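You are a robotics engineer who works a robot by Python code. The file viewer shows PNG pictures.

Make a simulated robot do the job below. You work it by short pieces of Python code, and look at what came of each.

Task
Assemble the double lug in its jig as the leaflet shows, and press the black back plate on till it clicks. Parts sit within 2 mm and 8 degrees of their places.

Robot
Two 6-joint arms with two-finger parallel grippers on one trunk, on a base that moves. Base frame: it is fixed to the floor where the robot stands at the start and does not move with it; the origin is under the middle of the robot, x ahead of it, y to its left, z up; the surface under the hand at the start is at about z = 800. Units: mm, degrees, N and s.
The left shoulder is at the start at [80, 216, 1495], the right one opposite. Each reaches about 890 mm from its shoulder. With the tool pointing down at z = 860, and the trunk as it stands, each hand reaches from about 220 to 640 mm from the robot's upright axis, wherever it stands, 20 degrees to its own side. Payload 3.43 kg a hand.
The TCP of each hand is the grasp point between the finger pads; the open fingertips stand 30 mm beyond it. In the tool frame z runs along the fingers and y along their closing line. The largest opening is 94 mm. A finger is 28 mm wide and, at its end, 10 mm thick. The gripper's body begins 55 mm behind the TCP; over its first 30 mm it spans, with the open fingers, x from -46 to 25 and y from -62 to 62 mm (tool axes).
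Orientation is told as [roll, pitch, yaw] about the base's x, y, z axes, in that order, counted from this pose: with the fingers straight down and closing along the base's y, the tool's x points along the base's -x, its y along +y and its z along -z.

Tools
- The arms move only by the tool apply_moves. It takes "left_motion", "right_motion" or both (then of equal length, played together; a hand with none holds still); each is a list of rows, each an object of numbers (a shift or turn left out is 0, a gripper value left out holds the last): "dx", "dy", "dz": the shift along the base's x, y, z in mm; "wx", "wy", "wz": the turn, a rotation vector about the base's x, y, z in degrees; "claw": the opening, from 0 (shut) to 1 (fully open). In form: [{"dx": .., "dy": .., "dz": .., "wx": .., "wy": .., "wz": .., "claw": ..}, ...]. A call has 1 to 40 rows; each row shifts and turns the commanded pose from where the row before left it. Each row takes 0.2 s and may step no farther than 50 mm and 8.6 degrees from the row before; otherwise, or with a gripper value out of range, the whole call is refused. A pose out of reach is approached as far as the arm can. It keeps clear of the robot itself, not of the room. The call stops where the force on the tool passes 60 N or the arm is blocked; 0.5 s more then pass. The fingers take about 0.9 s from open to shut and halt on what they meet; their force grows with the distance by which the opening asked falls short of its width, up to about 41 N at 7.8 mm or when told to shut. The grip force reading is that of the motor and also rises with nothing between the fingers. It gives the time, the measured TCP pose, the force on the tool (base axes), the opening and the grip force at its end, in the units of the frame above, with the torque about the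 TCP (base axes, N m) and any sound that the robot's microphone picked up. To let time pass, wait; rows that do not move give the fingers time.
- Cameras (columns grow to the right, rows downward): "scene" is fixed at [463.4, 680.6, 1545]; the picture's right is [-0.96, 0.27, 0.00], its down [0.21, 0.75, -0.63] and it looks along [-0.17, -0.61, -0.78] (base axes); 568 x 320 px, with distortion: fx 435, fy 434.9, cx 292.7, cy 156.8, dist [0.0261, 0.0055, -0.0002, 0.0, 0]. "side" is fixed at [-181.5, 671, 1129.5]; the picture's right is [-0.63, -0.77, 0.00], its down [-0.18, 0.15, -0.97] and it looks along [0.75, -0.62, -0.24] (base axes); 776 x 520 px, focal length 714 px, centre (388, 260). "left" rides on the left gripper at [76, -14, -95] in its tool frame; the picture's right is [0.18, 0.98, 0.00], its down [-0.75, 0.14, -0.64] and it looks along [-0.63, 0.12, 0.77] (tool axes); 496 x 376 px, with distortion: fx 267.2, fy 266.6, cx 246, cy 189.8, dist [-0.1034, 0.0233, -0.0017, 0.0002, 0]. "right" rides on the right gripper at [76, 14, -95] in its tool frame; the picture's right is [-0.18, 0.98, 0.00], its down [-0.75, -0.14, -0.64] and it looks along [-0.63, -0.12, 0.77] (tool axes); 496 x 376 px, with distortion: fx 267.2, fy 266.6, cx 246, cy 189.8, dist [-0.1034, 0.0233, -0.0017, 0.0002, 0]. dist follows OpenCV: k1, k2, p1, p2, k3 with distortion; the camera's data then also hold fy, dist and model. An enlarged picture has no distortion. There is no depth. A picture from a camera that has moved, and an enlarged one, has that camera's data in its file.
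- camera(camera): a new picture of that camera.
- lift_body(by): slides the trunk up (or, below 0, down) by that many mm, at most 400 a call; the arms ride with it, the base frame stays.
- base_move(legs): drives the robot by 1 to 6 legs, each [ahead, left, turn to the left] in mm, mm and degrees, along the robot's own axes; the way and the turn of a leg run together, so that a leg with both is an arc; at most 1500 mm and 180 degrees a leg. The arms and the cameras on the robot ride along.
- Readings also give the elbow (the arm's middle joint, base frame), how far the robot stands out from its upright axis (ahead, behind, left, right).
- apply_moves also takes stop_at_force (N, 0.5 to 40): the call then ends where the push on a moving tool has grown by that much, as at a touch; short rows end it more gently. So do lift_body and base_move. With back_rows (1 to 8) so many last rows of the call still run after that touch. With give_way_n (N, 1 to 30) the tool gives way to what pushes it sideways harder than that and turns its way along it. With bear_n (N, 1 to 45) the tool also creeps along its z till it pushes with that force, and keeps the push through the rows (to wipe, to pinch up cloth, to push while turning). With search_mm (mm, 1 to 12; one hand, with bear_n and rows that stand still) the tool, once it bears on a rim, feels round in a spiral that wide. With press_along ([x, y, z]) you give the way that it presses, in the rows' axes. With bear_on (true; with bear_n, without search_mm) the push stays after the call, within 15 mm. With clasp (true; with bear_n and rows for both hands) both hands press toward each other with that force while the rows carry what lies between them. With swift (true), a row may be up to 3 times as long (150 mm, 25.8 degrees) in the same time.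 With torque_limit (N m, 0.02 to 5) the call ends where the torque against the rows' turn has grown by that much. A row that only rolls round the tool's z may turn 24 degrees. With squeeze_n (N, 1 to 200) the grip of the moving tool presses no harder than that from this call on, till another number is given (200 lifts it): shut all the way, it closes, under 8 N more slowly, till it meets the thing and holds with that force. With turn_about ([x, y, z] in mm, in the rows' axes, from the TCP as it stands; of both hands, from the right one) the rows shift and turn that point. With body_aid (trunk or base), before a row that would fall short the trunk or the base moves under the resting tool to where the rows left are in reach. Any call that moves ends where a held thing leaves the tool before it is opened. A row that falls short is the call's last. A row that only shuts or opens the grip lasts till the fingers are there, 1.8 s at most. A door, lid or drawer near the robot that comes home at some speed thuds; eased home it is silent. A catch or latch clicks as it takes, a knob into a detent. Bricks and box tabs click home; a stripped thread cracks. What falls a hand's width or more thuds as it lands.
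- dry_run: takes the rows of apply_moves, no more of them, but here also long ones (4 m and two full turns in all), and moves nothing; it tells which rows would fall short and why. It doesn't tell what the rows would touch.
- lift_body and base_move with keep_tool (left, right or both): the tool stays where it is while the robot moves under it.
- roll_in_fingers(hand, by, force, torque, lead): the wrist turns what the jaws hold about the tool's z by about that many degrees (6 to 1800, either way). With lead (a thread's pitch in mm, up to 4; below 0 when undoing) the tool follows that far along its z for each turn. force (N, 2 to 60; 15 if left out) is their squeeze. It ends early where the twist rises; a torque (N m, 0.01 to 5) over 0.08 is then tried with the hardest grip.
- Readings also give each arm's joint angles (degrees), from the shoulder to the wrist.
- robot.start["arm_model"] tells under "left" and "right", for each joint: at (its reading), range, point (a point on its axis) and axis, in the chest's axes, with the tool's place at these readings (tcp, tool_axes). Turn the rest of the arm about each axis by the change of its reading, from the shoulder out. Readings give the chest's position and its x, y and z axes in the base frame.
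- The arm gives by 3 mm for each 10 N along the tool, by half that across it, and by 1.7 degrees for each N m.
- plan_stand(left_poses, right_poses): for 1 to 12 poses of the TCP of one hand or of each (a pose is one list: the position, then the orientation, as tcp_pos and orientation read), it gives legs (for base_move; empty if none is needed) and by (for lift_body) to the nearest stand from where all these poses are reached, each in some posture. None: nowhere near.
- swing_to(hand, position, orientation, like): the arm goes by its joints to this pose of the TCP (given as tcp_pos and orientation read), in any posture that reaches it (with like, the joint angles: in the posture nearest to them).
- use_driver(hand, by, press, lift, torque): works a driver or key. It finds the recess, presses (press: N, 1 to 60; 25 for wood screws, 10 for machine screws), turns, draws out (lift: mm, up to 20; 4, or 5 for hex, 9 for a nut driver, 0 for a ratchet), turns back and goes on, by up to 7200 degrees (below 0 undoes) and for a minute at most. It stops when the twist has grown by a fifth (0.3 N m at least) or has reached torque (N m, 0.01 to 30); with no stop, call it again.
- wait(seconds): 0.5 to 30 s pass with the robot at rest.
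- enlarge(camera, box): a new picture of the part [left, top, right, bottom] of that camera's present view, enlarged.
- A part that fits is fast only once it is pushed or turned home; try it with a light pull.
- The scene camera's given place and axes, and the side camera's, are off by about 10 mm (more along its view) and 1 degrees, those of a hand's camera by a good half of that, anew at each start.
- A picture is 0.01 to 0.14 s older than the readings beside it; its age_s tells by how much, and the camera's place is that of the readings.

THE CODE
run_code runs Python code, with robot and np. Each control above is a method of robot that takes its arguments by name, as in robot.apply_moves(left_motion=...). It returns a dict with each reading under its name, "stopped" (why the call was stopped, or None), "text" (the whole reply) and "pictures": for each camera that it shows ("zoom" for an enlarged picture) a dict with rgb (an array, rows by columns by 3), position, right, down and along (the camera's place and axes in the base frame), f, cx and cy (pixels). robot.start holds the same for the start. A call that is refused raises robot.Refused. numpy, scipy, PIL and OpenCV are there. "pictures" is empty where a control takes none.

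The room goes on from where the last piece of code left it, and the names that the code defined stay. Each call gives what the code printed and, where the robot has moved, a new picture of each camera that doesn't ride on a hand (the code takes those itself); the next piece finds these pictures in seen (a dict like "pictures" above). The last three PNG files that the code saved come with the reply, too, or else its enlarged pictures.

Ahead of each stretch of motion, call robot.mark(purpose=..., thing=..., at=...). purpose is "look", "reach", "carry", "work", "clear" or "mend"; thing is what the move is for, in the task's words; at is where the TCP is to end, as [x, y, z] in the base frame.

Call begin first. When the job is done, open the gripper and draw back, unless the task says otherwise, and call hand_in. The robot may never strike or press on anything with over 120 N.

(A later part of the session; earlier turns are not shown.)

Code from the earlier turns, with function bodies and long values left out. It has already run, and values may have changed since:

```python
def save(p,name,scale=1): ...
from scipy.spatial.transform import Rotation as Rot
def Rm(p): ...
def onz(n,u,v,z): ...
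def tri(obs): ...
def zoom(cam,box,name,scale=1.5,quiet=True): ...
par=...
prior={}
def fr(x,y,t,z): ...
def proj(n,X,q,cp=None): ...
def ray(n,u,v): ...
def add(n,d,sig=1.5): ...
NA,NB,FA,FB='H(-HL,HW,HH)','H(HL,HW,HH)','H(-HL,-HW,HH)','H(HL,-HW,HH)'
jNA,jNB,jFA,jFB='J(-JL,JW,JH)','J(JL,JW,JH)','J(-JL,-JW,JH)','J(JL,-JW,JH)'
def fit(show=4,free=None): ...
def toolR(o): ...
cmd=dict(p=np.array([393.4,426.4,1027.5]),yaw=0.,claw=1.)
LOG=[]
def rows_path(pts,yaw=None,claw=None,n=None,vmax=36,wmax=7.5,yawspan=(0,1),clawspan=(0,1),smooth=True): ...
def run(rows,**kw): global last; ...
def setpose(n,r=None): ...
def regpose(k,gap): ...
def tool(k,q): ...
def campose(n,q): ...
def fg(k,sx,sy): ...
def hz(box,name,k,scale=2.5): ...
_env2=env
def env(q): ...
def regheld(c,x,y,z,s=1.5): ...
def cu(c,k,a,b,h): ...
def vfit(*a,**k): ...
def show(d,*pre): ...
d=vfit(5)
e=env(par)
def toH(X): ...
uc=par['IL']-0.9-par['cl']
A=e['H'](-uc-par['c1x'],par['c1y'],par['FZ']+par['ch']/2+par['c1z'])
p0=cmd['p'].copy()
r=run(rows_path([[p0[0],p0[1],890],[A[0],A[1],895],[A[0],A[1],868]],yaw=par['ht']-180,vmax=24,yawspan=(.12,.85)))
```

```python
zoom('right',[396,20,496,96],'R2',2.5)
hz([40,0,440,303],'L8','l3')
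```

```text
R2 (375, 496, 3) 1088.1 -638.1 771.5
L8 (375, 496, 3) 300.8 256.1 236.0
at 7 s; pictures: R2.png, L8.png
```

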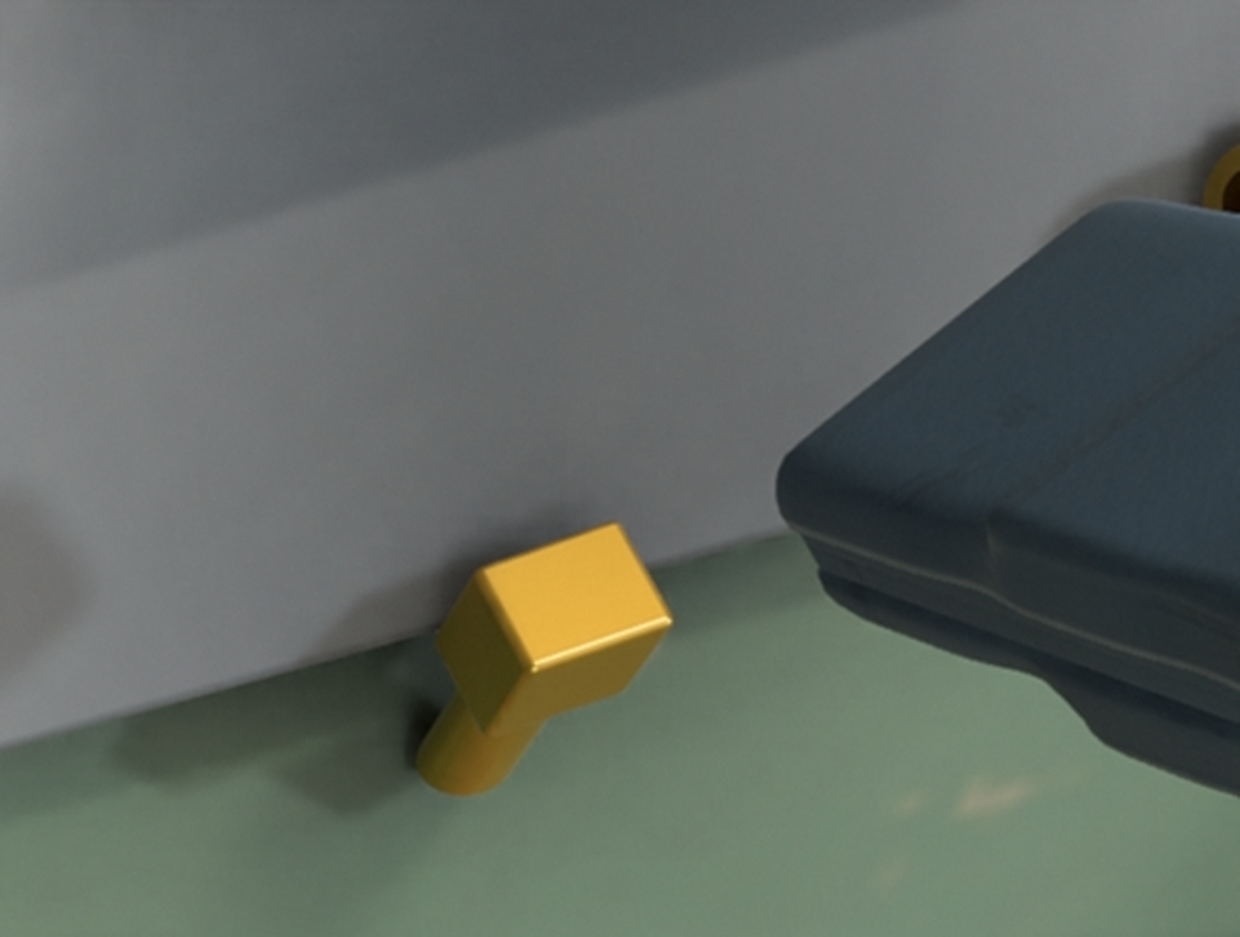

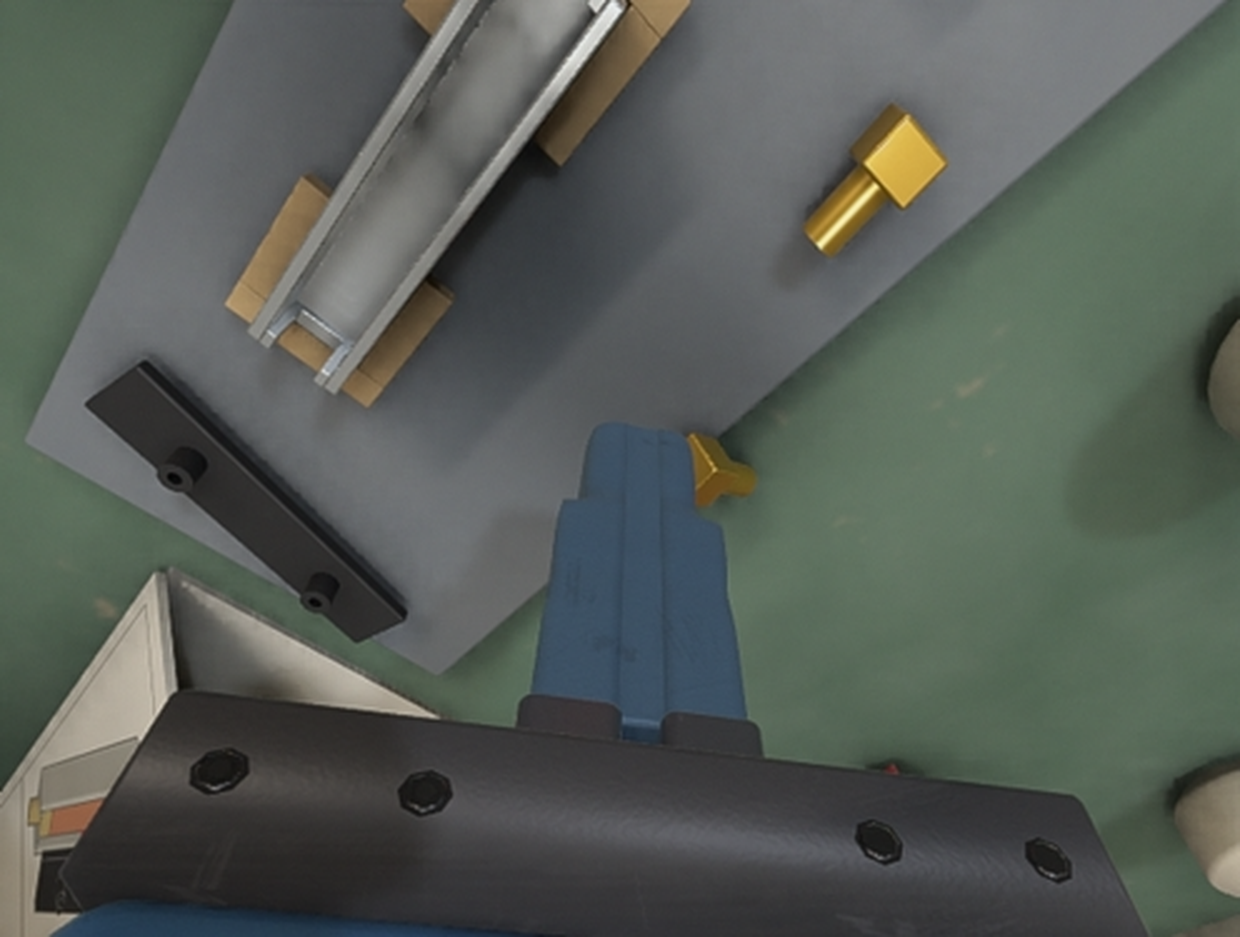

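```python
_env3=env
def env(q):
    e=_env3(q)
    def K(c,a,b,h): return Rot.from_euler('xyz',[q[c+'a'],q[c+'b'],q[c+'c']],degrees=True).apply([a,b,h])+[q[c+'x'],q[c+'y'],q[c+'z']]
    e['K']=K
    return e
par.update(m1x=524.,m1y=240.,m1z=816.,m1a=0.,m1b=35.,m1c=10.)
def ku(c,a,b,h): return f"K('{c}',{a}*cl,{b}*cw,{h}*ch/2)"
def addk(n,c,d,s=2): add(n,{(ku(c,*k) if isinstance(k,tuple) else f"K('{c}',pe,0,0)"):v for k,v in d.items()},s)
addk('D7','m1',{(-1,1,1):(563,301),(-1,-1,1):(632,277),(-1,-1,-1):(671,363),(-1,1,-1):(601,392),(1,1,1):(516,331),(1,1,-1):(557,419)})
addk('S8','m1',{(-1,1,1):(577,302),(-1,-1,1):(546,222),(-1,-1,-1):(613,241),(-1,1,-1):(648,321),(1,1,-1):(586,376),(1,1,1):(516,355),(1,-1,1):(485,276),'p':(446,406)})
addk('L7','m1',{(-1,1,1):(629,431),(-1,1,-1):(541,280),(1,1,-1):(637,307),(1,1,1):(725,452),(1,-1,1):(597,578)},3)
addk('R2','m1',{(-1,1,1):(674,621),(-1,1,-1):(619,521),(-1,-1,-1):(480,569),(-1,-1,1):(534,669),(1,-1,-1):(435,642),(1,-1,1):(488,738),(1,1,1):(623,692)},3)
add('L8',{NA:(248,331),FA:(334,394),jNA:(223,304),jFA:(367,408),'J(-JE,JW,JH)':(302,175),'J(JE,-JW,JH)':(559,167),'J(-JE,-JW,JH)':(452,300),'PL(bx,0,bh)':(314,601),'PL(-bx,0,bh)':(174,477),'PL(-pl,-pw,pT)':(84,403),'PL(pl,-pw,pT)':(358,644)},1.5)
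add('S7',{"T('l3',kx,k2,kz)":(171,583),"T('l3',kx,k1,kz)":(280,471),"T('l3',kx,-k1,kz)":(538,213)},2)
d=vfit(5);show(d,'m1','c','h','z0','l3','H','I','left','f')
e=env(par)
for a in (-1,1):
  for b in (-1,1):
    for h in (-1,1): print(a,b,h,e['K']('m1',a*par['cl'],b*par['cw'],h*par['ch']/2).round(1))
print(e['K']('m1',par['pe'],0,0))
Rk=Rot.from_euler('xyz',[par['m1a'],par['m1b'],par['m1c']],degrees=True).as_matrix();print(Rk.round(3))
print('mat edge',onz('L8',441,674,par['z0']),onz('L8',1224,2,par['z0']),onz('L8',25,441,par['z0']))
```

```text
rms 0.6644469742940251
R1 I1(cl,-cw,ch) [-6.6 -3.4]

z0=808.34(0.51), hx=440.23(0.37), hy=223.91(0.35), ht=96.00(0.12), HL=49.71(0.14), HW=10.71(0.05), HH=22.09(0.15), cl=5.69(0.04), cw=6.72(0.03), ch=13.53(0.09), left0=2.84(0.16), left1=-0.87(0.40), left2=-11.85(0.48), left3=0.62(0.12), left4=0.38(0.08), left5=0.02(0.08), fw=13.56(0.16), fo=0.88(0.14), ft=30.07(0.30), IW=7.76(0.04), IL=46.07(0.14), c1x=25.38(0.27), c1y=0.10(0.10), c1z=25.01(0.53), c1a=0.33(0.47), c1b=0.62(0.54), c1c=0.44(0.45), l3_0=-0.15(0.33), l3_1=0.35(0.32), l3_2=1.03(0.40), l3_3=-0.16(0.10), l3_4=0.01(0.09), l3_5=0.10(0.10), l3g=0.00(0.15), m1x=534.67(0.40), m1y=224.22(0.36), m1z=816.58(0.52), m1a=0.66(0.60), m1b=34.38(0.47), m1c=11.52(0.58)
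-1 -1 -1 [527.6 216.  814.1]
-1 -1 1 [535.1 217.4 825.3]
-1 1 -1 [525.  229.2 814.3]
-1 1 1 [532.5 230.6 825.4]
1 -1 -1 [536.8 217.9 807.7]
1 -1 1 [544.3 219.2 818.9]
1 1 -1 [534.2 231.1 807.9]
1 1 1 [541.7 232.4 819. ]
[552.67371396 227.89058174 804.00876498]
[[ 0.809 -0.193  0.556]
 [ 0.165  0.981  0.102]
 [-0.565  0.009  0.825]]
mat edge [547.53528035  98.55118388 808.3436523 ] [519.7583434  362.60775582 808.3436523 ] [410.95886341  82.37006601 808.3436523 ]
at 7 s; pictures: none, as the robot has not moved
```

```python
print([onz('scene',u,v,z).round(0) for u,v,z in [(128,180,800),(128,180,840),(108,232,800),(122,208,810),(95,163,850)]])
cmd['R']=Rot.from_euler('xyz',[-0.1,-0.1,-50.45],degrees=True);cmd['p']=np.array([505.7,225.8,889.5])
def RZ(y): return Rot.from_euler('z',y,degrees=True)
from scipy.spatial.transform import Slerp
def path(pts,R=None,claw=None,n=None,vmax=30,wmax=7.5,rspan=(0,1),cspan=(0,1)):
    W=np.array([cmd['p']]+[np.array(p,float) for p in pts])
    if len(W)>2:
        Q=[W[0]]
        for i in range(1,len(W)-1):
            a,b,c=W[i-1],W[i],W[i+1];r=min(np.linalg.norm(b-a),np.linalg.norm(c-b))*.45
            s=b+(a-b)/np.linalg.norm(a-b)*r;e=b+(c-b)/np.linalg.norm(c-b)*r
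            Q+=[(1-t)**2*s+2*t*(1-t)*b+t*t*e for t in np.linspace(0,1,12)]
        W=np.array(Q+[W[-1]])
    d=np.r_[0,np.cumsum(np.linalg.norm(np.diff(W,axis=0),axis=1)+1e-9)]
    rv=np.zeros(3) if R is None else (R*cmd['R'].inv()).as_rotvec(degrees=True)
    m=n or 2
    while True:
        t=np.linspace(0,1,m+1);v=np.minimum(1,np.minimum(t[1:]+t[:-1],2-t[1:]-t[:-1])/2/.25);s=np.r_[0,np.cumsum(v)]/v.sum()
        X=np.stack([np.interp(s*d[-1],d,W[:,i]) for i in range(3)],1)
        Y=np.diff(np.clip((s-rspan[0])/(rspan[1]-rspan[0]),0,1))
        if n or m>=40 or (np.linalg.norm(np.diff(X,axis=0),axis=1).max()<=vmax and Y.max()*np.linalg.norm(rv)<=wmax): break
        m+=1
    rows=[dict(zip(('dx','dy','dz','wx','wy','wz'),map(float,np.r_[a,rv*y]))) for a,y in zip(np.diff(X,axis=0),Y)]
    if claw is not None:
        for w,f in zip(rows,np.clip((s[1:]-cspan[0])/(cspan[1]-cspan[0]),0,1)): w['claw']=float(np.clip(cmd['claw']+(claw-cmd['claw'])*f,0,1))
    return rows
def run(rows,**kw):
    global last
    r=robot.apply_moves(left_motion=rows,**kw);last=r
    for w in rows:
        cmd['p']=cmd['p']+np.array([w.get(k,0) for k in ('dx','dy','dz')]);cmd['R']=Rot.from_rotvec([w.get(k,0) for k in ('wx','wy','wz')],degrees=True)*cmd['R'];cmd['claw']=w.get('claw',cmd['claw'])
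    if r['stopped']:
        cmd['p']=np.array(r['left_tcp_pos']);cmd['R']=Rot.from_euler('xyz',r['left_orientation'],degrees=True)
    LOG.append((dict(cmd),r))
    print('cmd',cmd['p'].round(2),cmd['R'].as_euler('xyz',degrees=True).round(2),'stopped',r['stopped'])
    print('\n'.join(l for l in r['text'].split('\n') if not l.startswith(('right_','stands','chest axes','trunk','left_elbow','robot x','left joints'))))
    return r
RK=Rot.from_euler('xyz',[0.3,par['m1b'],par['m1c']],degrees=True);hk=RK.apply([0,0,1])
M=np.array([par['m1x'],par['m1y'],par['m1z']]);G=M+hk*30.0;print(G)
rows=path([G+hk*42,G+hk*16],R=RK,claw=24/94,rspan=(0,.85),cspan=(0,.5))
print(len(rows),robot.dry_run(left_motion=rows+[dict(zip(('dx','dy','dz'),map(float,-hk*16)))])['text'])
```

```text
[array([666.,  65., 800.]), array([656.,  97., 840.]), array([708., 184., 800.]), array([677., 141., 810.]), array([717.,  43., 850.])]
[551.30183619 227.45064739 841.33911273]
15 left hand would fall short: row 8, 9, 10, 11, 12 (row 8: the arm is stretched; short by 5.0 mm and 4.0 degrees; the last pose is in reach with the trunk moved by -150.0 mm; with body_aid the robot looks for a place from which the rows are in reach)
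at 7 s; pictures: scene, side
```

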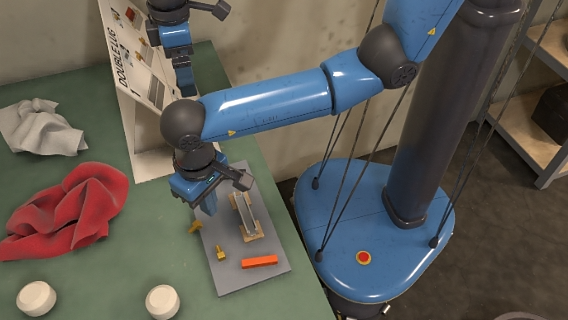

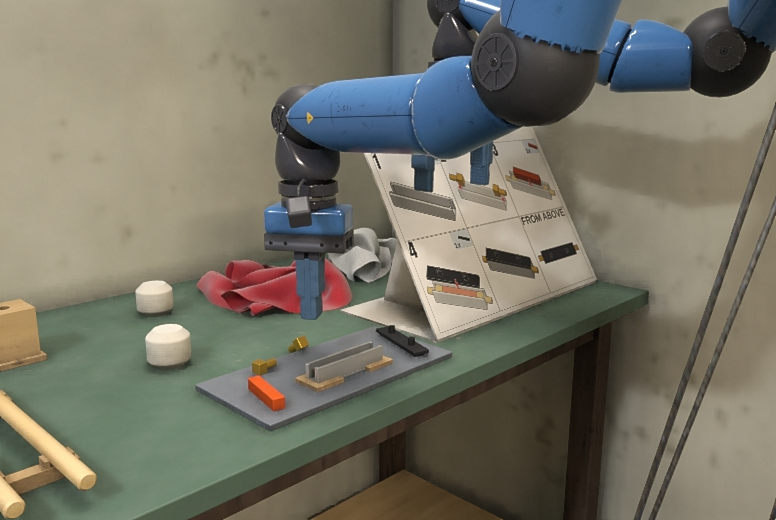

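```python
G=np.array([par['m1x'],par['m1y'],841.5])
robot.mark(purpose='mend',thing='first brass insert',at=G.round(1).tolist())
rows=path([G+[0,0,40],G+[0,0,8]],R=RZ(par['m1c']),claw=25/94,rspan=(0,.7),cspan=(0,.4))
rows+=[dict(dz=-4.),dict(dz=-3.),dict(dz=-1.)]
print(len(rows))
r=run(rows)
setpose('l4');regpose('l4',r['left_finger_gap'])
hz([196,90,326,188],'L9','l4')
zoom('side',[235,305,364,391],'D8',1.5)
```

```text
19
cmd [534.67 224.22 841.5 ] [ 0.    0.   11.52] stopped None
time: 11.5
left_tcp_pos: [534.7, 224.3, 842.0]
left_orientation: [0.0, 0.2, 11.3]
left_ft_force: [1.0, -0.8, 0.1]
left_wrist_torque: [0.01, -0.03, -0.02]
left_finger_gap: 25.1
left_grip_force: 0.0
left_joint angles: [1.1, 19.9, 0.0, 54.7, 0.0, -75.0, 10.3]
chest position: [0.2, 0.0, 1495.9]
L9 (375, 496, 3) 998.4 190.0 381.8
D8 (520, 776, 3) 4297.1 920.4 -269.4
at 12 s; pictures: scene, side, L9.png, D8.png
```

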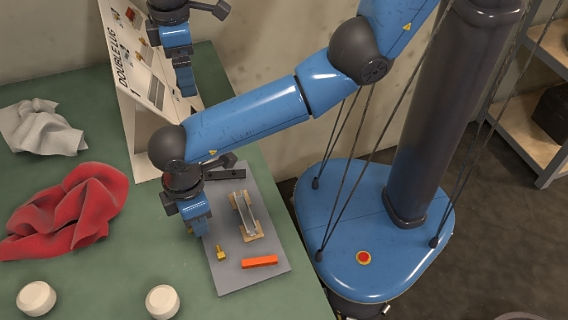

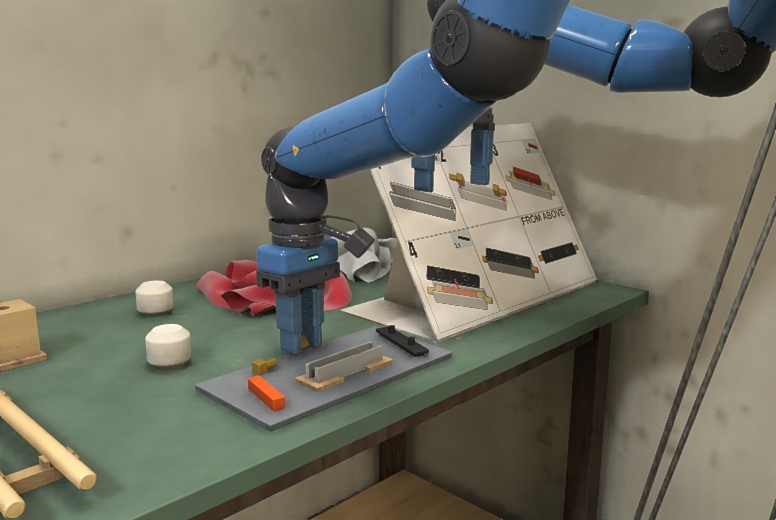

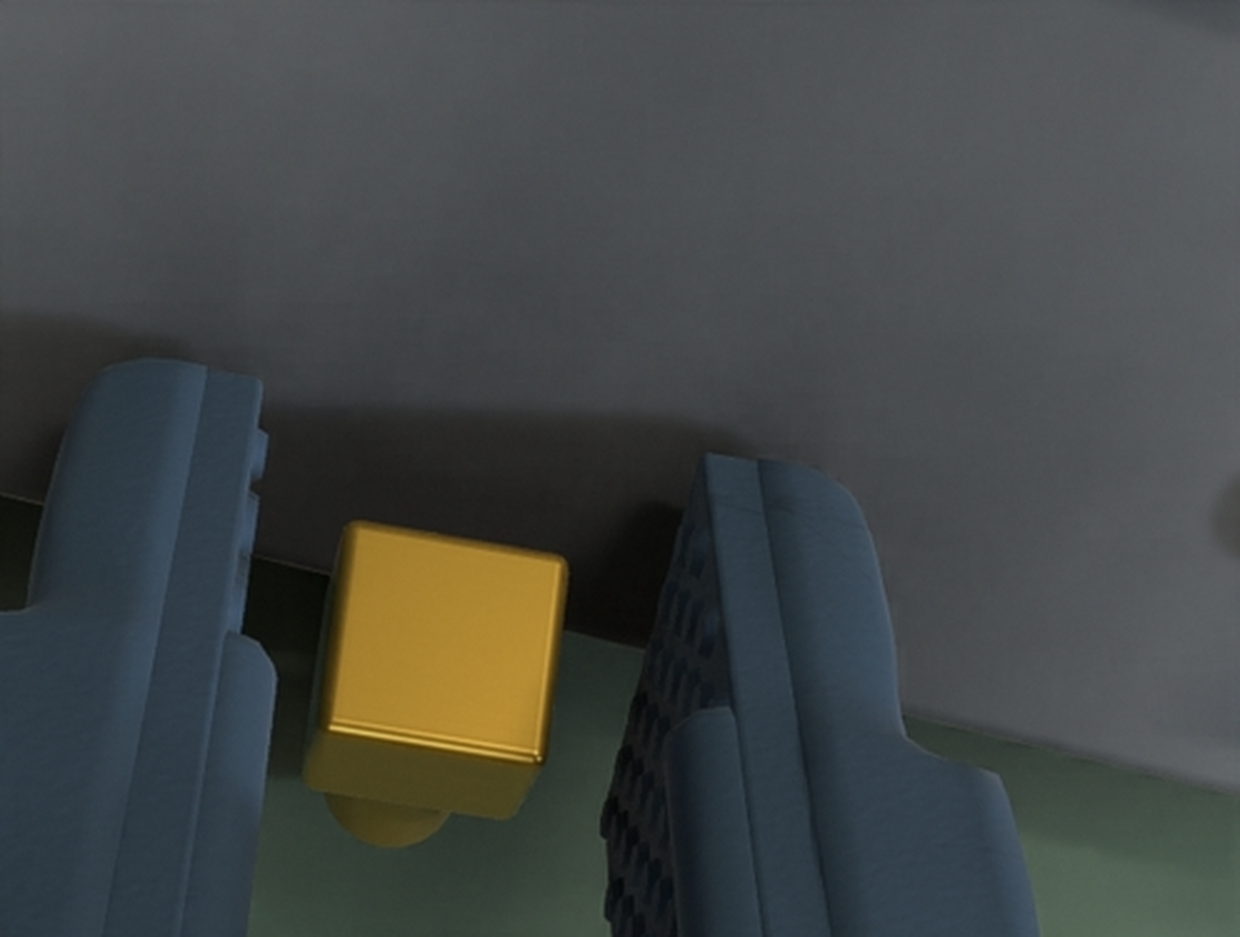

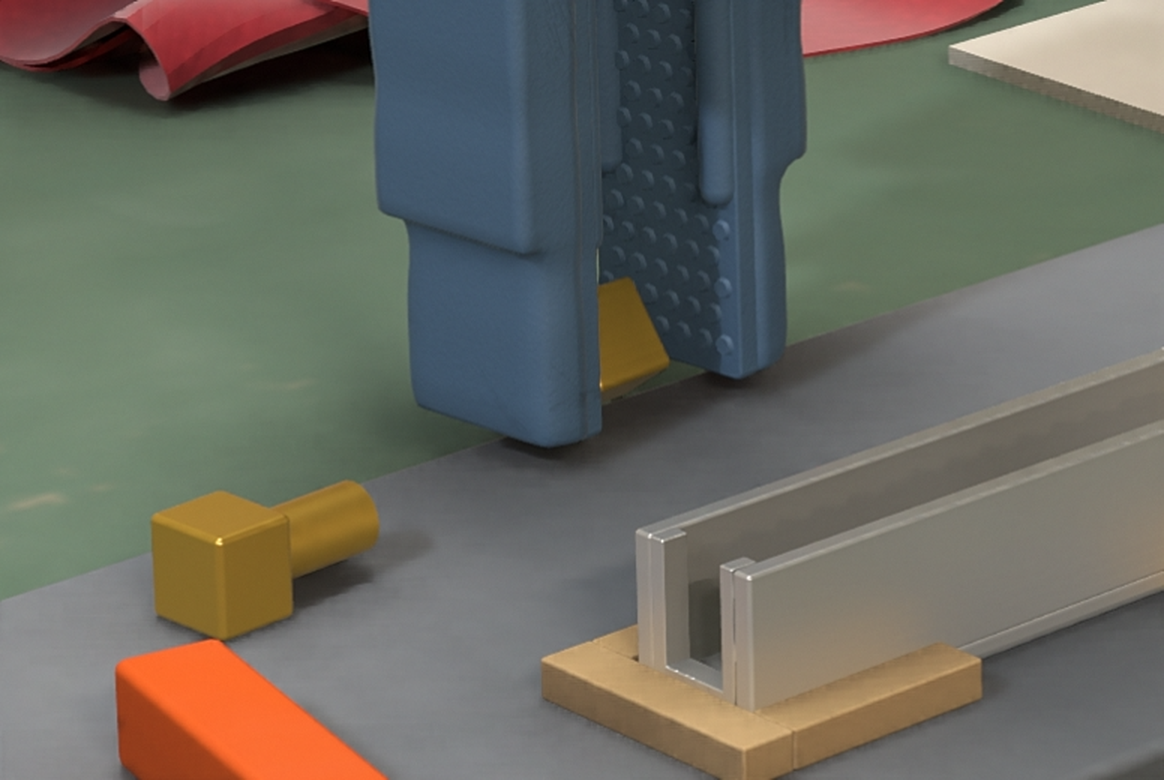

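```python
addk('L9','m1',{(-1,-1,-1):(346,518),(-1,1,-1):(571,558),(-1,-1,1):(319,728),(-1,1,1):(547,763),(1,-1,1):(301,788),(1,1,1):(514,822)},3)
add('L9',{fg('l4',1,-1):(264,378),fg('l4',1,1):(704,452)},3)
add('D8',{fg('l4',1,-1):(738,379),fg('l4',1,1):(603,432)},2)
d=vfit(5);show(d,'m1','z0','l4')
t,Rt=tool('l4',par);v=Rt.T@(np.array([par['m1x'],par['m1y'],par['m1z']])-t);print(v)
assert abs(v[1])<1
r=run([dict(claw=0)],squeeze_n=20)
setpose('l5');regpose('l5',r['left_finger_gap'])
hz([196,90,326,188],'L10','l5')
zoom('side',[235,305,364,391],'D9',1.5)
zoom('scene',[160,205,254,258],'S9',2.5)
```

```text
rms 0.6747059972611308
R1 I1(cl,-cw,ch) [-6.9 -3.5]

z0=808.31(0.45), m1x=535.12(0.38), m1y=224.23(0.30), m1z=816.59(0.45), m1a=0.53(0.53), m1b=34.42(0.42), m1c=11.41(0.52), l4_0=-1.44(0.39), l4_1=-0.08(0.30), l4_2=-0.14(0.34), l4_3=0.00(0.15), l4_4=0.05(0.15), l4_5=0.04(0.15), l4g=12.46(0.12)
[-1.93098804 -0.36894207 25.2618381 ]
cmd [534.67 224.22 841.5 ] [ 0.    0.   11.52] stopped None
time: 12.8
left_tcp_pos: [534.4, 223.3, 841.4]
left_orientation: [0.4, 0.0, 11.5]
left_ft_force: [0.0, 0.0, 1.4]
left_mean force: [-0.27, 0.09, 0.75]
left_wrist_torque: [0.01, -0.02, -0.01]
left_finger_gap: 13.3
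left_grip_force: 18.7
left_joint angles: [0.8, 19.7, 0.0, 55.1, -0.5, -75.0, 10.8]
chest position: [0.3, 0.0, 1495.9]
L10 (375, 496, 3) 998.4 190.0 381.8
D9 (520, 776, 3) 4297.1 920.4 -269.4
S9 (319, 568, 3) 2618.0 798.4 -289.4
at 13 s; pictures: scene, side, L10.png, D9.png, S9.png
```

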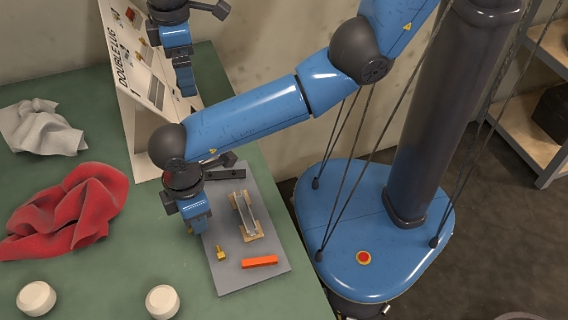

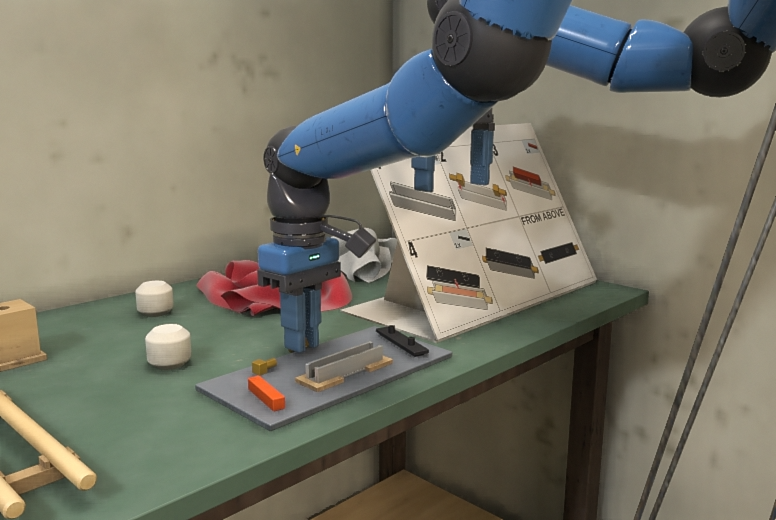

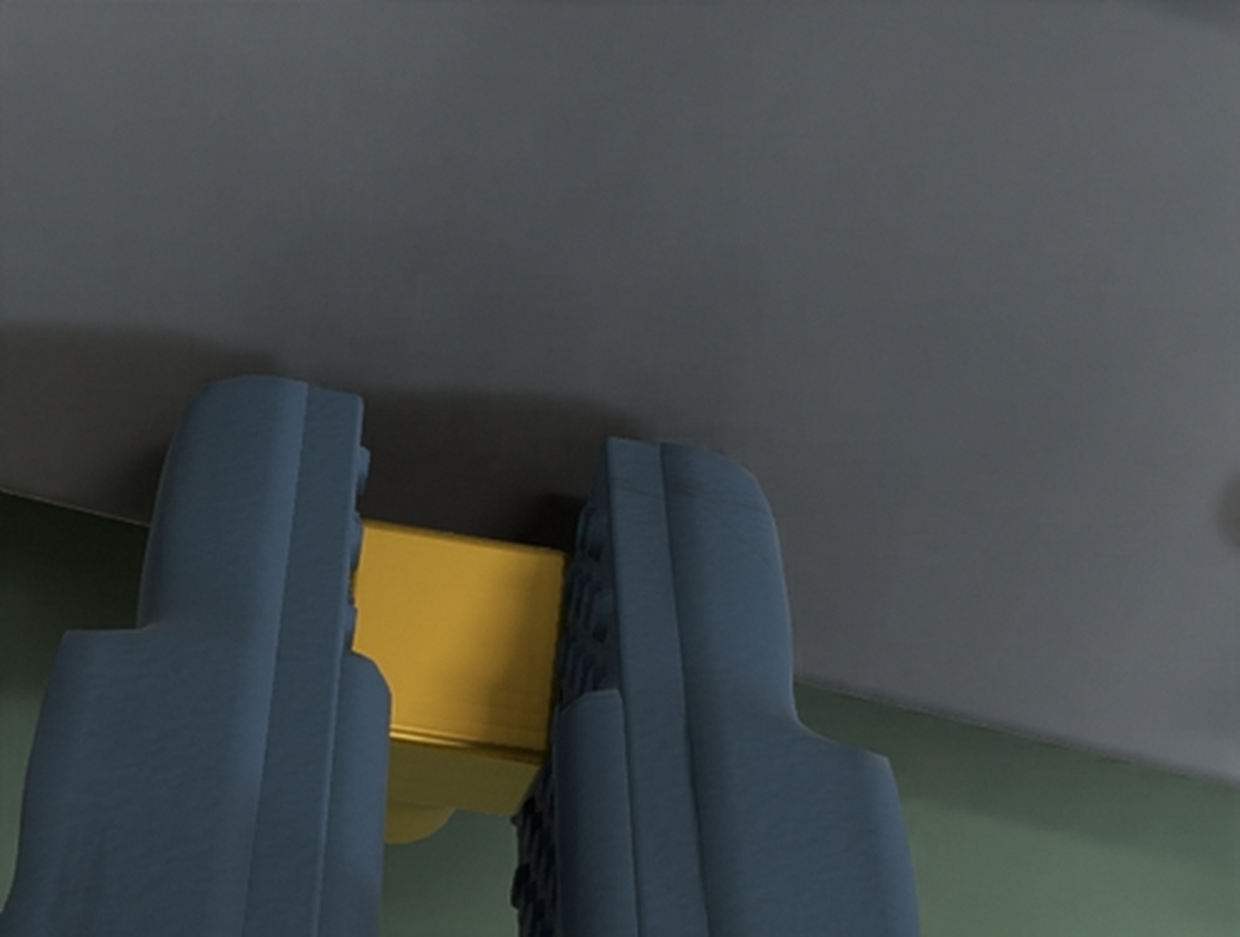

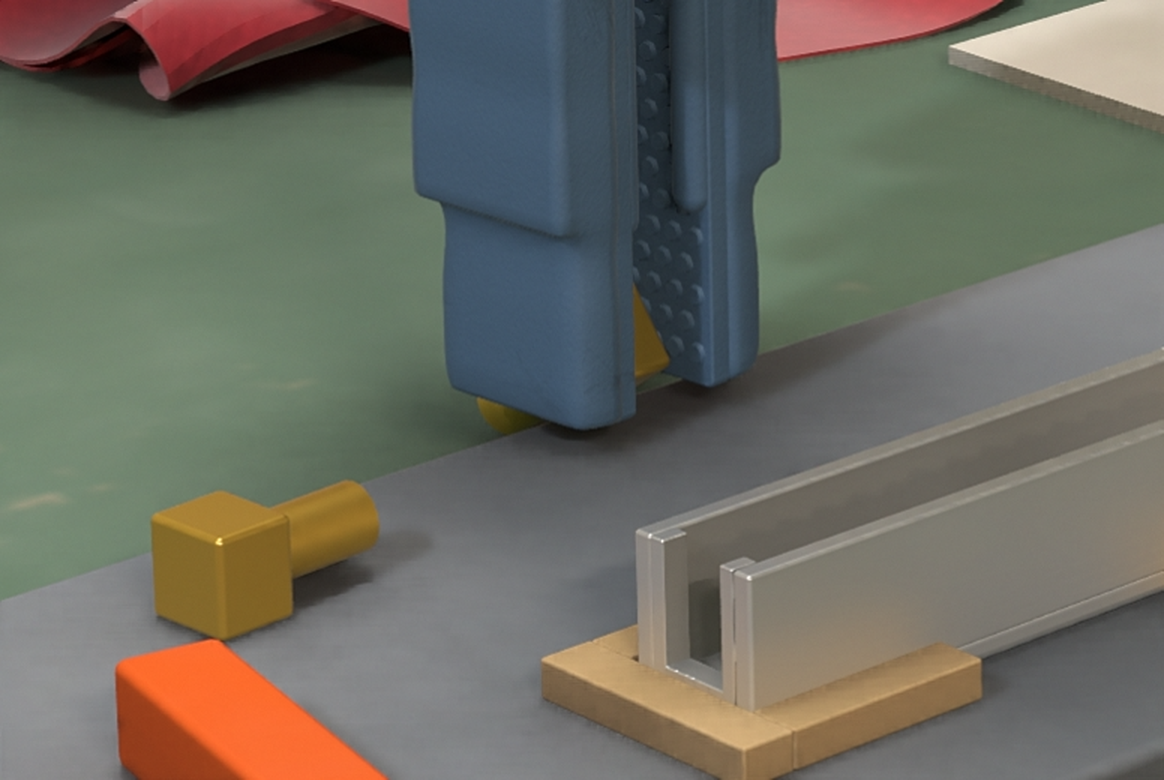

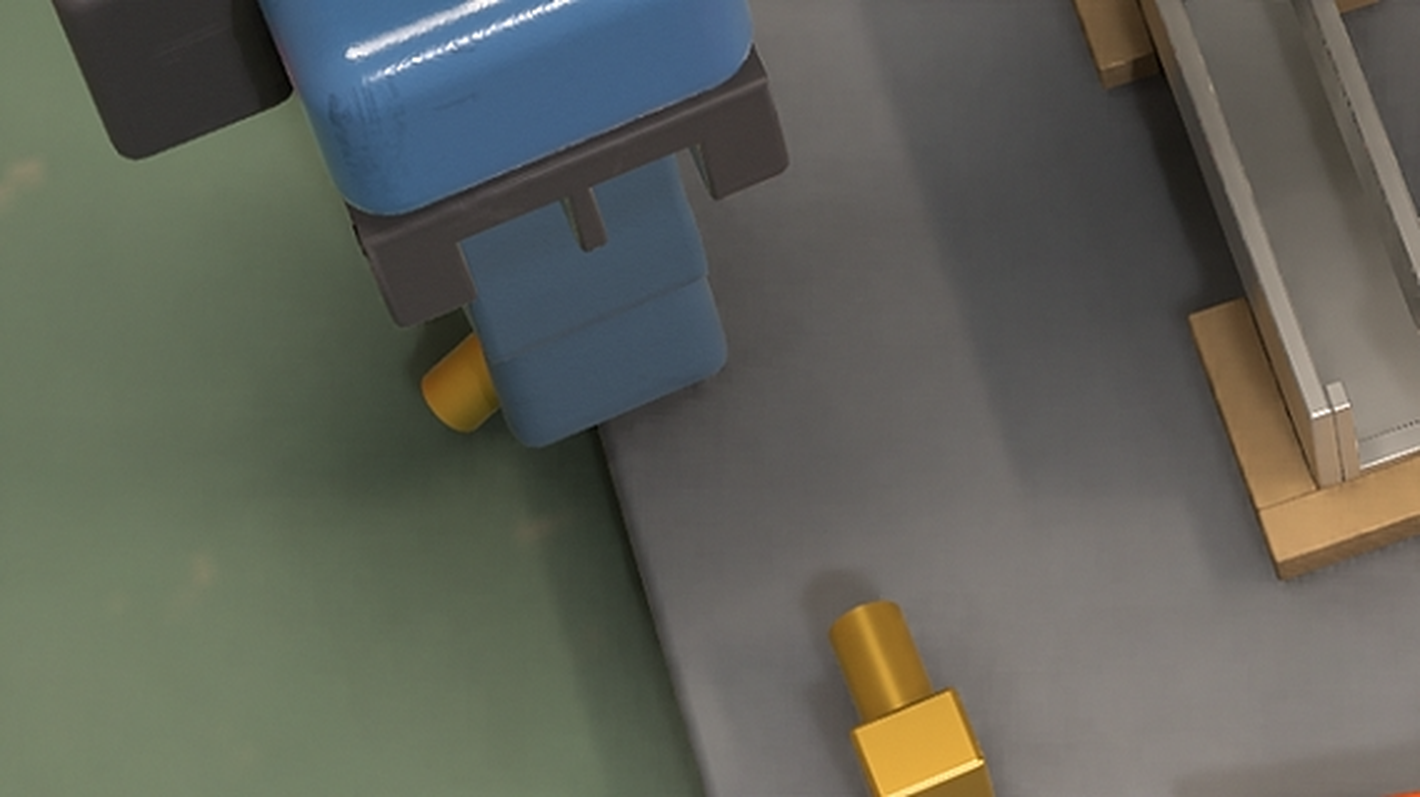

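```python
S=np.array([492,236,849.6])
robot.mark(purpose='mend',thing='first brass insert',at=S.tolist())
p0=cmd['p'].copy()
rows=path([[p0[0],p0[1],858],[S[0],S[1],858],S],R=RZ(96),rspan=(.15,.92),wmax=8.3)
print(len(rows))
r=run(rows)
zoom('side',[255,305,384,391],'D10',1.5)
if not r['stopped']:
    r=run([dict(claw=20/94)])
    setpose('l6');regpose('l6',r['left_finger_gap'])
    hz([196,90,326,188],'L11','l6')
    zoom('side',[255,305,384,391],'D11',1.5)
    zoom('scene',[170,200,264,253],'S10',2.5)
```

```text
18
cmd [492.  236.  849.6] [ 0.  0. 96.] stopped None
time: 16.8
left_tcp_pos: [491.8, 237.0, 850.9]
left_orientation: [0.2, 0.1, 95.6]
left_ft_force: [0.1, 0.7, -0.4]
left_wrist_torque: [0.0, -0.01, 0.04]
left_finger_gap: 13.3
left_grip_force: 18.3
left_joint angles: [3.0, 11.3, 0.0, 68.8, 0.1, -80.3, 92.7]
chest position: [0.2, 0.0, 1496.0]
D10 (520, 776, 3) 4297.1 800.1 -269.4
cmd [492.  236.  849.6] [ 0.  0. 96.] stopped None
time: 18.2
left_tcp_pos: [492.1, 237.3, 850.5]
left_orientation: [0.3, 0.2, 96.2]
left_ft_force: [-0.4, -0.3, 0.2]
left_mean force: [0.0, -0.1, -0.02]
left_wrist_torque: [-0.01, -0.01, 0.01]
left_finger_gap: 21.3
left_grip_force: 0.0
left_joint angles: [3.0, 11.4, 0.0, 68.6, 0.1, -80.3, 93.1]
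chest position: [0.4, 0.0, 1495.9]
L11 (375, 496, 3) 998.4 190.0 381.8
D11 (520, 776, 3) 4297.1 800.1 -269.4
S10 (319, 568, 3) 2622.1 739.3 -260.2
at 18 s; pictures: scene, side, L11.png, D11.png, S10.png
```

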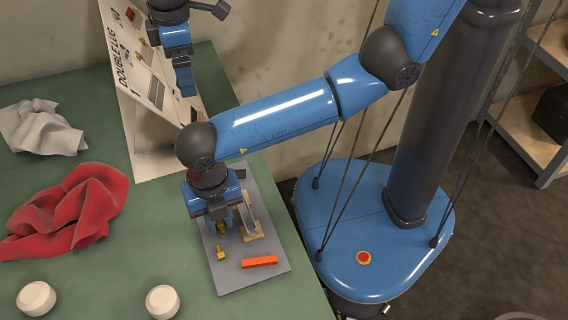

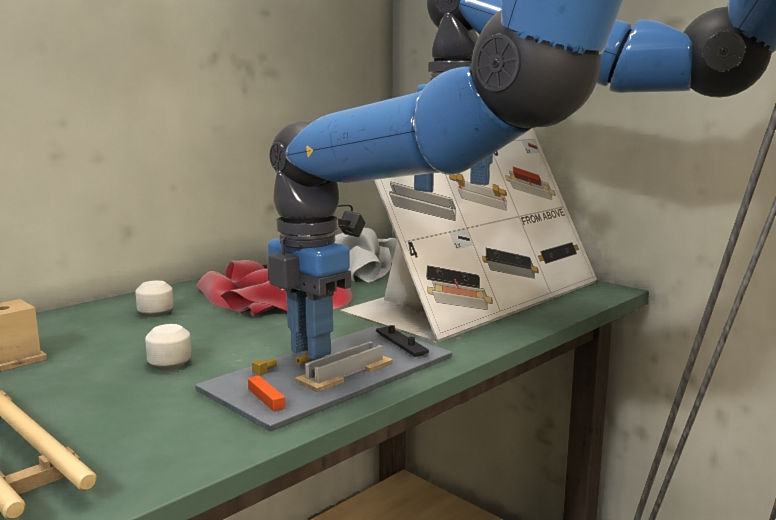

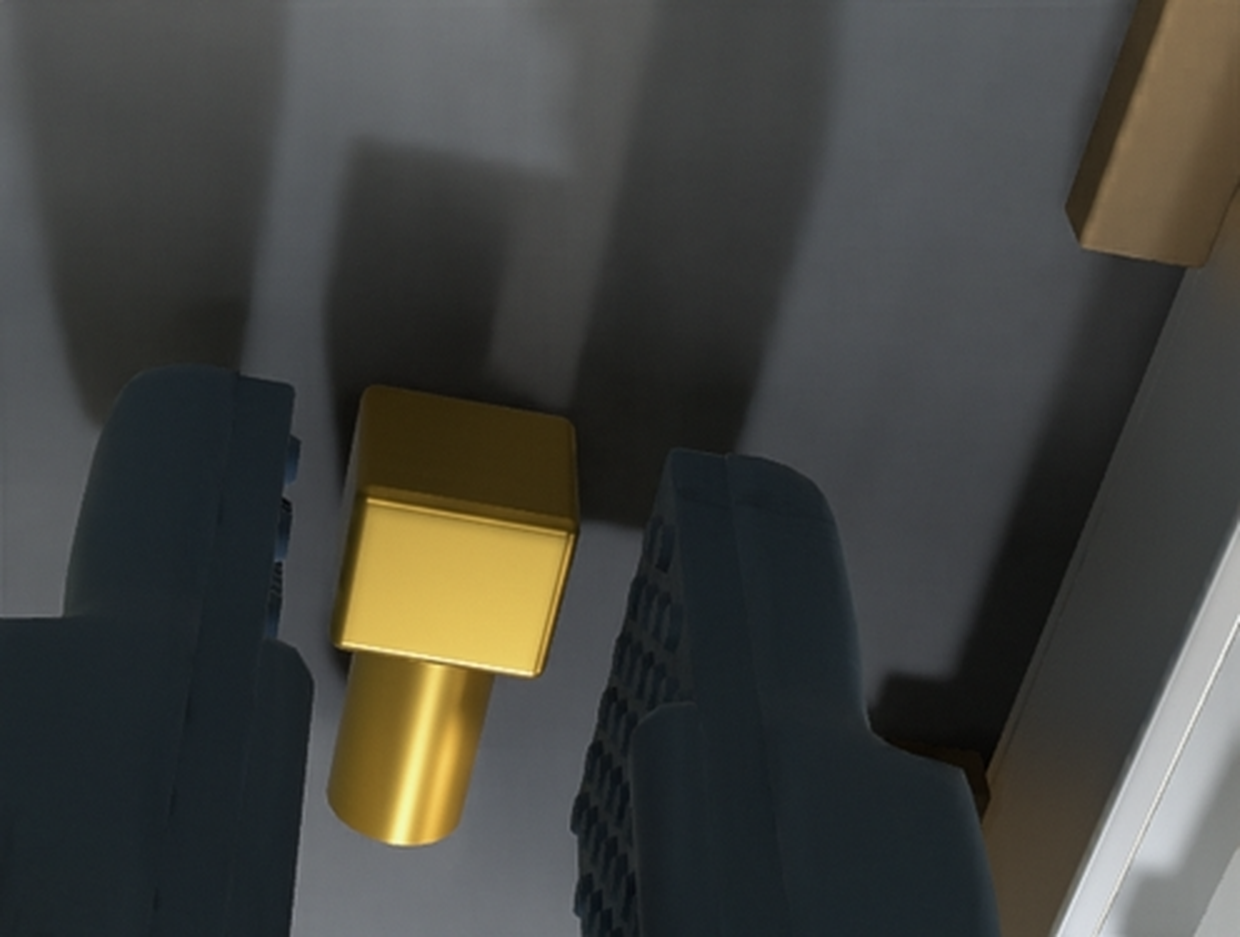

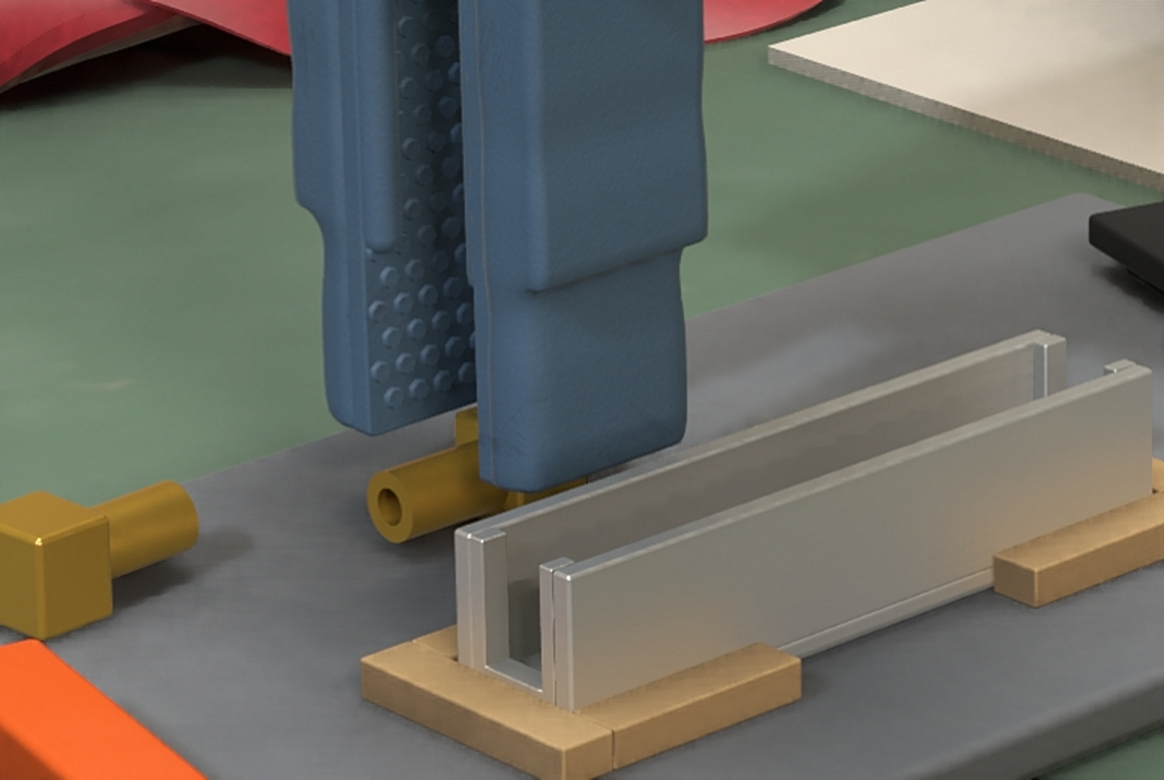

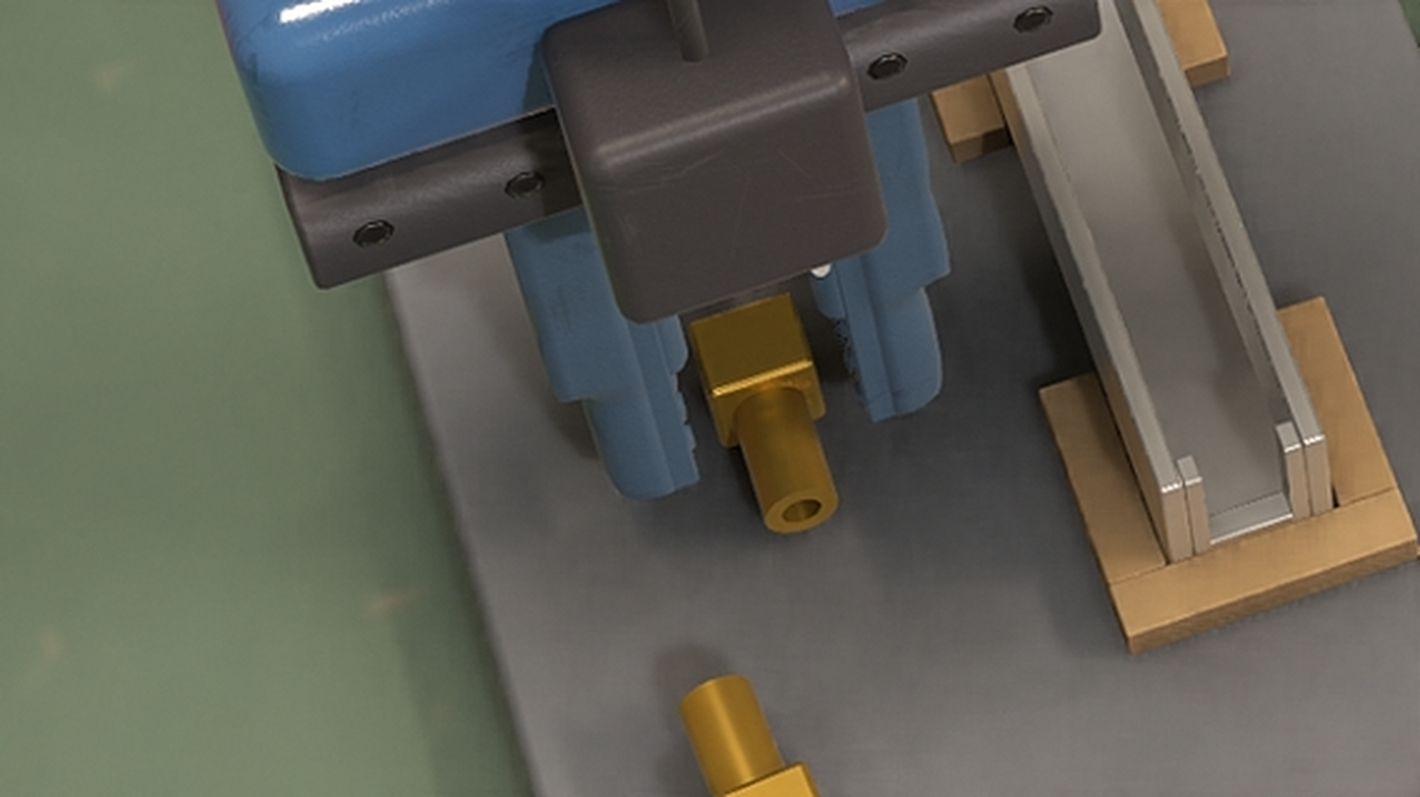

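```python
par.update(m2x=492.,m2y=234.,m2z=815.,m2a=0.,m2b=0.,m2c=96.)
addk('L11','m2',{(-1,-1,-1):(366,382),(-1,1,-1):(574,418),(-1,-1,1):(361,485),(-1,1,1):(582,526),(1,-1,1):(331,646),(1,1,1):(542,681)},3)
add('L11',{fg('l6',1,-1):(295,384),fg('l6',1,1):(671,447),'J(-JE,-JW,JH)':(1081,247),'J(-JE,-JW,0)':(1064,209)},3)
addk('D11','m2',{'p':(388,506),(1,-1,1):(455,411)})
add('D11',{fg('l6',-1,-1):(373,436),fg('l6',-1,1):(480,479)},2)
addk('S10','m2',{'p':(800,511),(-1,-1,1):(688,323),(-1,1,1):(789,291),(1,-1,1):(712,395),(1,1,1):(815,362)})
add('S10',{fg('l6',-1,-1):(699,482),fg('l6',-1,1):(875,424),"T('l6',-kx,-k2,kz)":(373,234),"T('l6',-kx,-k1,kz)":(524,184),"T('l6',-kx,k1,kz)":(887,66),"T('l6',-kx,k2,kz)":(1033,18)},2)
d=vfit(5);show(d,'m2','z0','l6','h','H','left','f','k')
t,Rt=tool('l6',par);v=Rt.T@(np.array([par['m2x'],par['m2y'],par['m2z']])-t);print(t,v)
```

```text
rms 0.6542118033332021
R1 I1(cl,-cw,ch) [-7.  -3.5]

z0=808.38(0.41), hx=440.51(0.30), hy=223.97(0.27), ht=96.03(0.11), HL=49.70(0.12), HW=10.71(0.05), HH=22.08(0.14), left0=2.81(0.16), left1=-0.98(0.36), left2=-11.77(0.43), left3=0.63(0.11), left4=0.36(0.07), left5=0.05(0.08), fw=13.62(0.11), fo=0.80(0.10), ft=30.07(0.30), kx=24.27(0.24), kz=-64.01(0.39), k1=21.57(0.08), k2=39.32(0.12), l6_0=0.28(0.28), l6_1=-0.14(0.25), l6_2=-0.08(0.29), l6_3=0.03(0.11), l6_4=0.10(0.10), l6_5=0.02(0.12), l6g=10.61(0.11), m2x=492.44(0.29), m2y=234.53(0.26), m2z=815.18(0.44), m2a=-0.32(0.59), m2b=-0.44(0.66), m2c=95.32(0.40)
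[492.38389609 237.15869827 850.41634332] [ 2.52183464e+00 -1.09396941e-02  3.52429855e+01]
at 18 s; pictures: none, as the robot has not moved
```

```python
robot.mark(purpose='reach',thing='first brass insert',at=(cmd['p']+[0,0,-4.8]).round(1).tolist())
r=run([dict(dz=-2.8),dict(dz=-2.0),dict(claw=0)],squeeze_n=20)
setpose('l7');regpose('l7',r['left_finger_gap'])
hz([196,90,326,188],'L12','l7')
zoom('side',[255,305,384,391],'D12',1.5)
assert 12.3<r['left_finger_gap']<14.3
e=env(par)
B=e['H'](uc+2.5,0,par['HH']+30.8);print(B)
robot.mark(purpose='carry',thing='first brass insert',at=B.round(1).tolist())
p0=cmd['p'].copy()
rows=path([[p0[0],p0[1],882],[B[0],B[1],884],[B[0],B[1],870.5]],vmax=16)
r=run(rows)
setpose('l8');regpose('l8',r['left_finger_gap'])
hz([186,60,336,174],'L13','l8')
zoom('side',[255,315,384,401],'D13',1.5)
zoom('scene',[205,200,299,253],'S11',2.5)
```

```text
cmd [492.  236.  844.8] [ 0.  0. 96.] stopped None
time: 19.8
left_tcp_pos: [492.0, 236.5, 846.0]
left_orientation: [0.4, 0.1, 96.3]
left_ft_force: [0.1, 1.2, 1.3]
left_wrist_torque: [0.03, 0.0, -0.01]
left_finger_gap: 12.9
left_grip_force: 18.8
left_joint angles: [2.9, 11.5, 0.0, 67.7, 0.1, -79.6, 93.3]
chest position: [-0.0, -0.2, 1496.0]
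L12 (375, 496, 3) 998.4 190.0 381.8
D12 (520, 776, 3) 4297.1 800.1 -269.4
[436.09530332 265.73441392 861.25142394]
cmd [436.1  265.73 870.5 ] [ 0.  0. 96.] stopped None
time: 22.1
left_tcp_pos: [436.9, 265.4, 870.8]
left_orientation: [0.4, 0.1, 96.3]
left_ft_force: [-0.3, 0.5, -1.0]
left_wrist_torque: [0.0, 0.0, -0.01]
left_finger_gap: 12.9
left_grip_force: 19.3
left_joint angles: [8.0, 1.6, 0.0, 84.8, 0.1, -86.7, 88.2]
chest position: [0.4, -0.1, 1495.9]
L13 (375, 496, 3) 845.1 198.1 425.2
D13 (520, 776, 3) 4297.1 800.1 -329.5
S11 (319, 568, 3) 2622.1 528.8 -260.2
at 22 s; pictures: scene, side, L13.png, D13.png, S11.png
```

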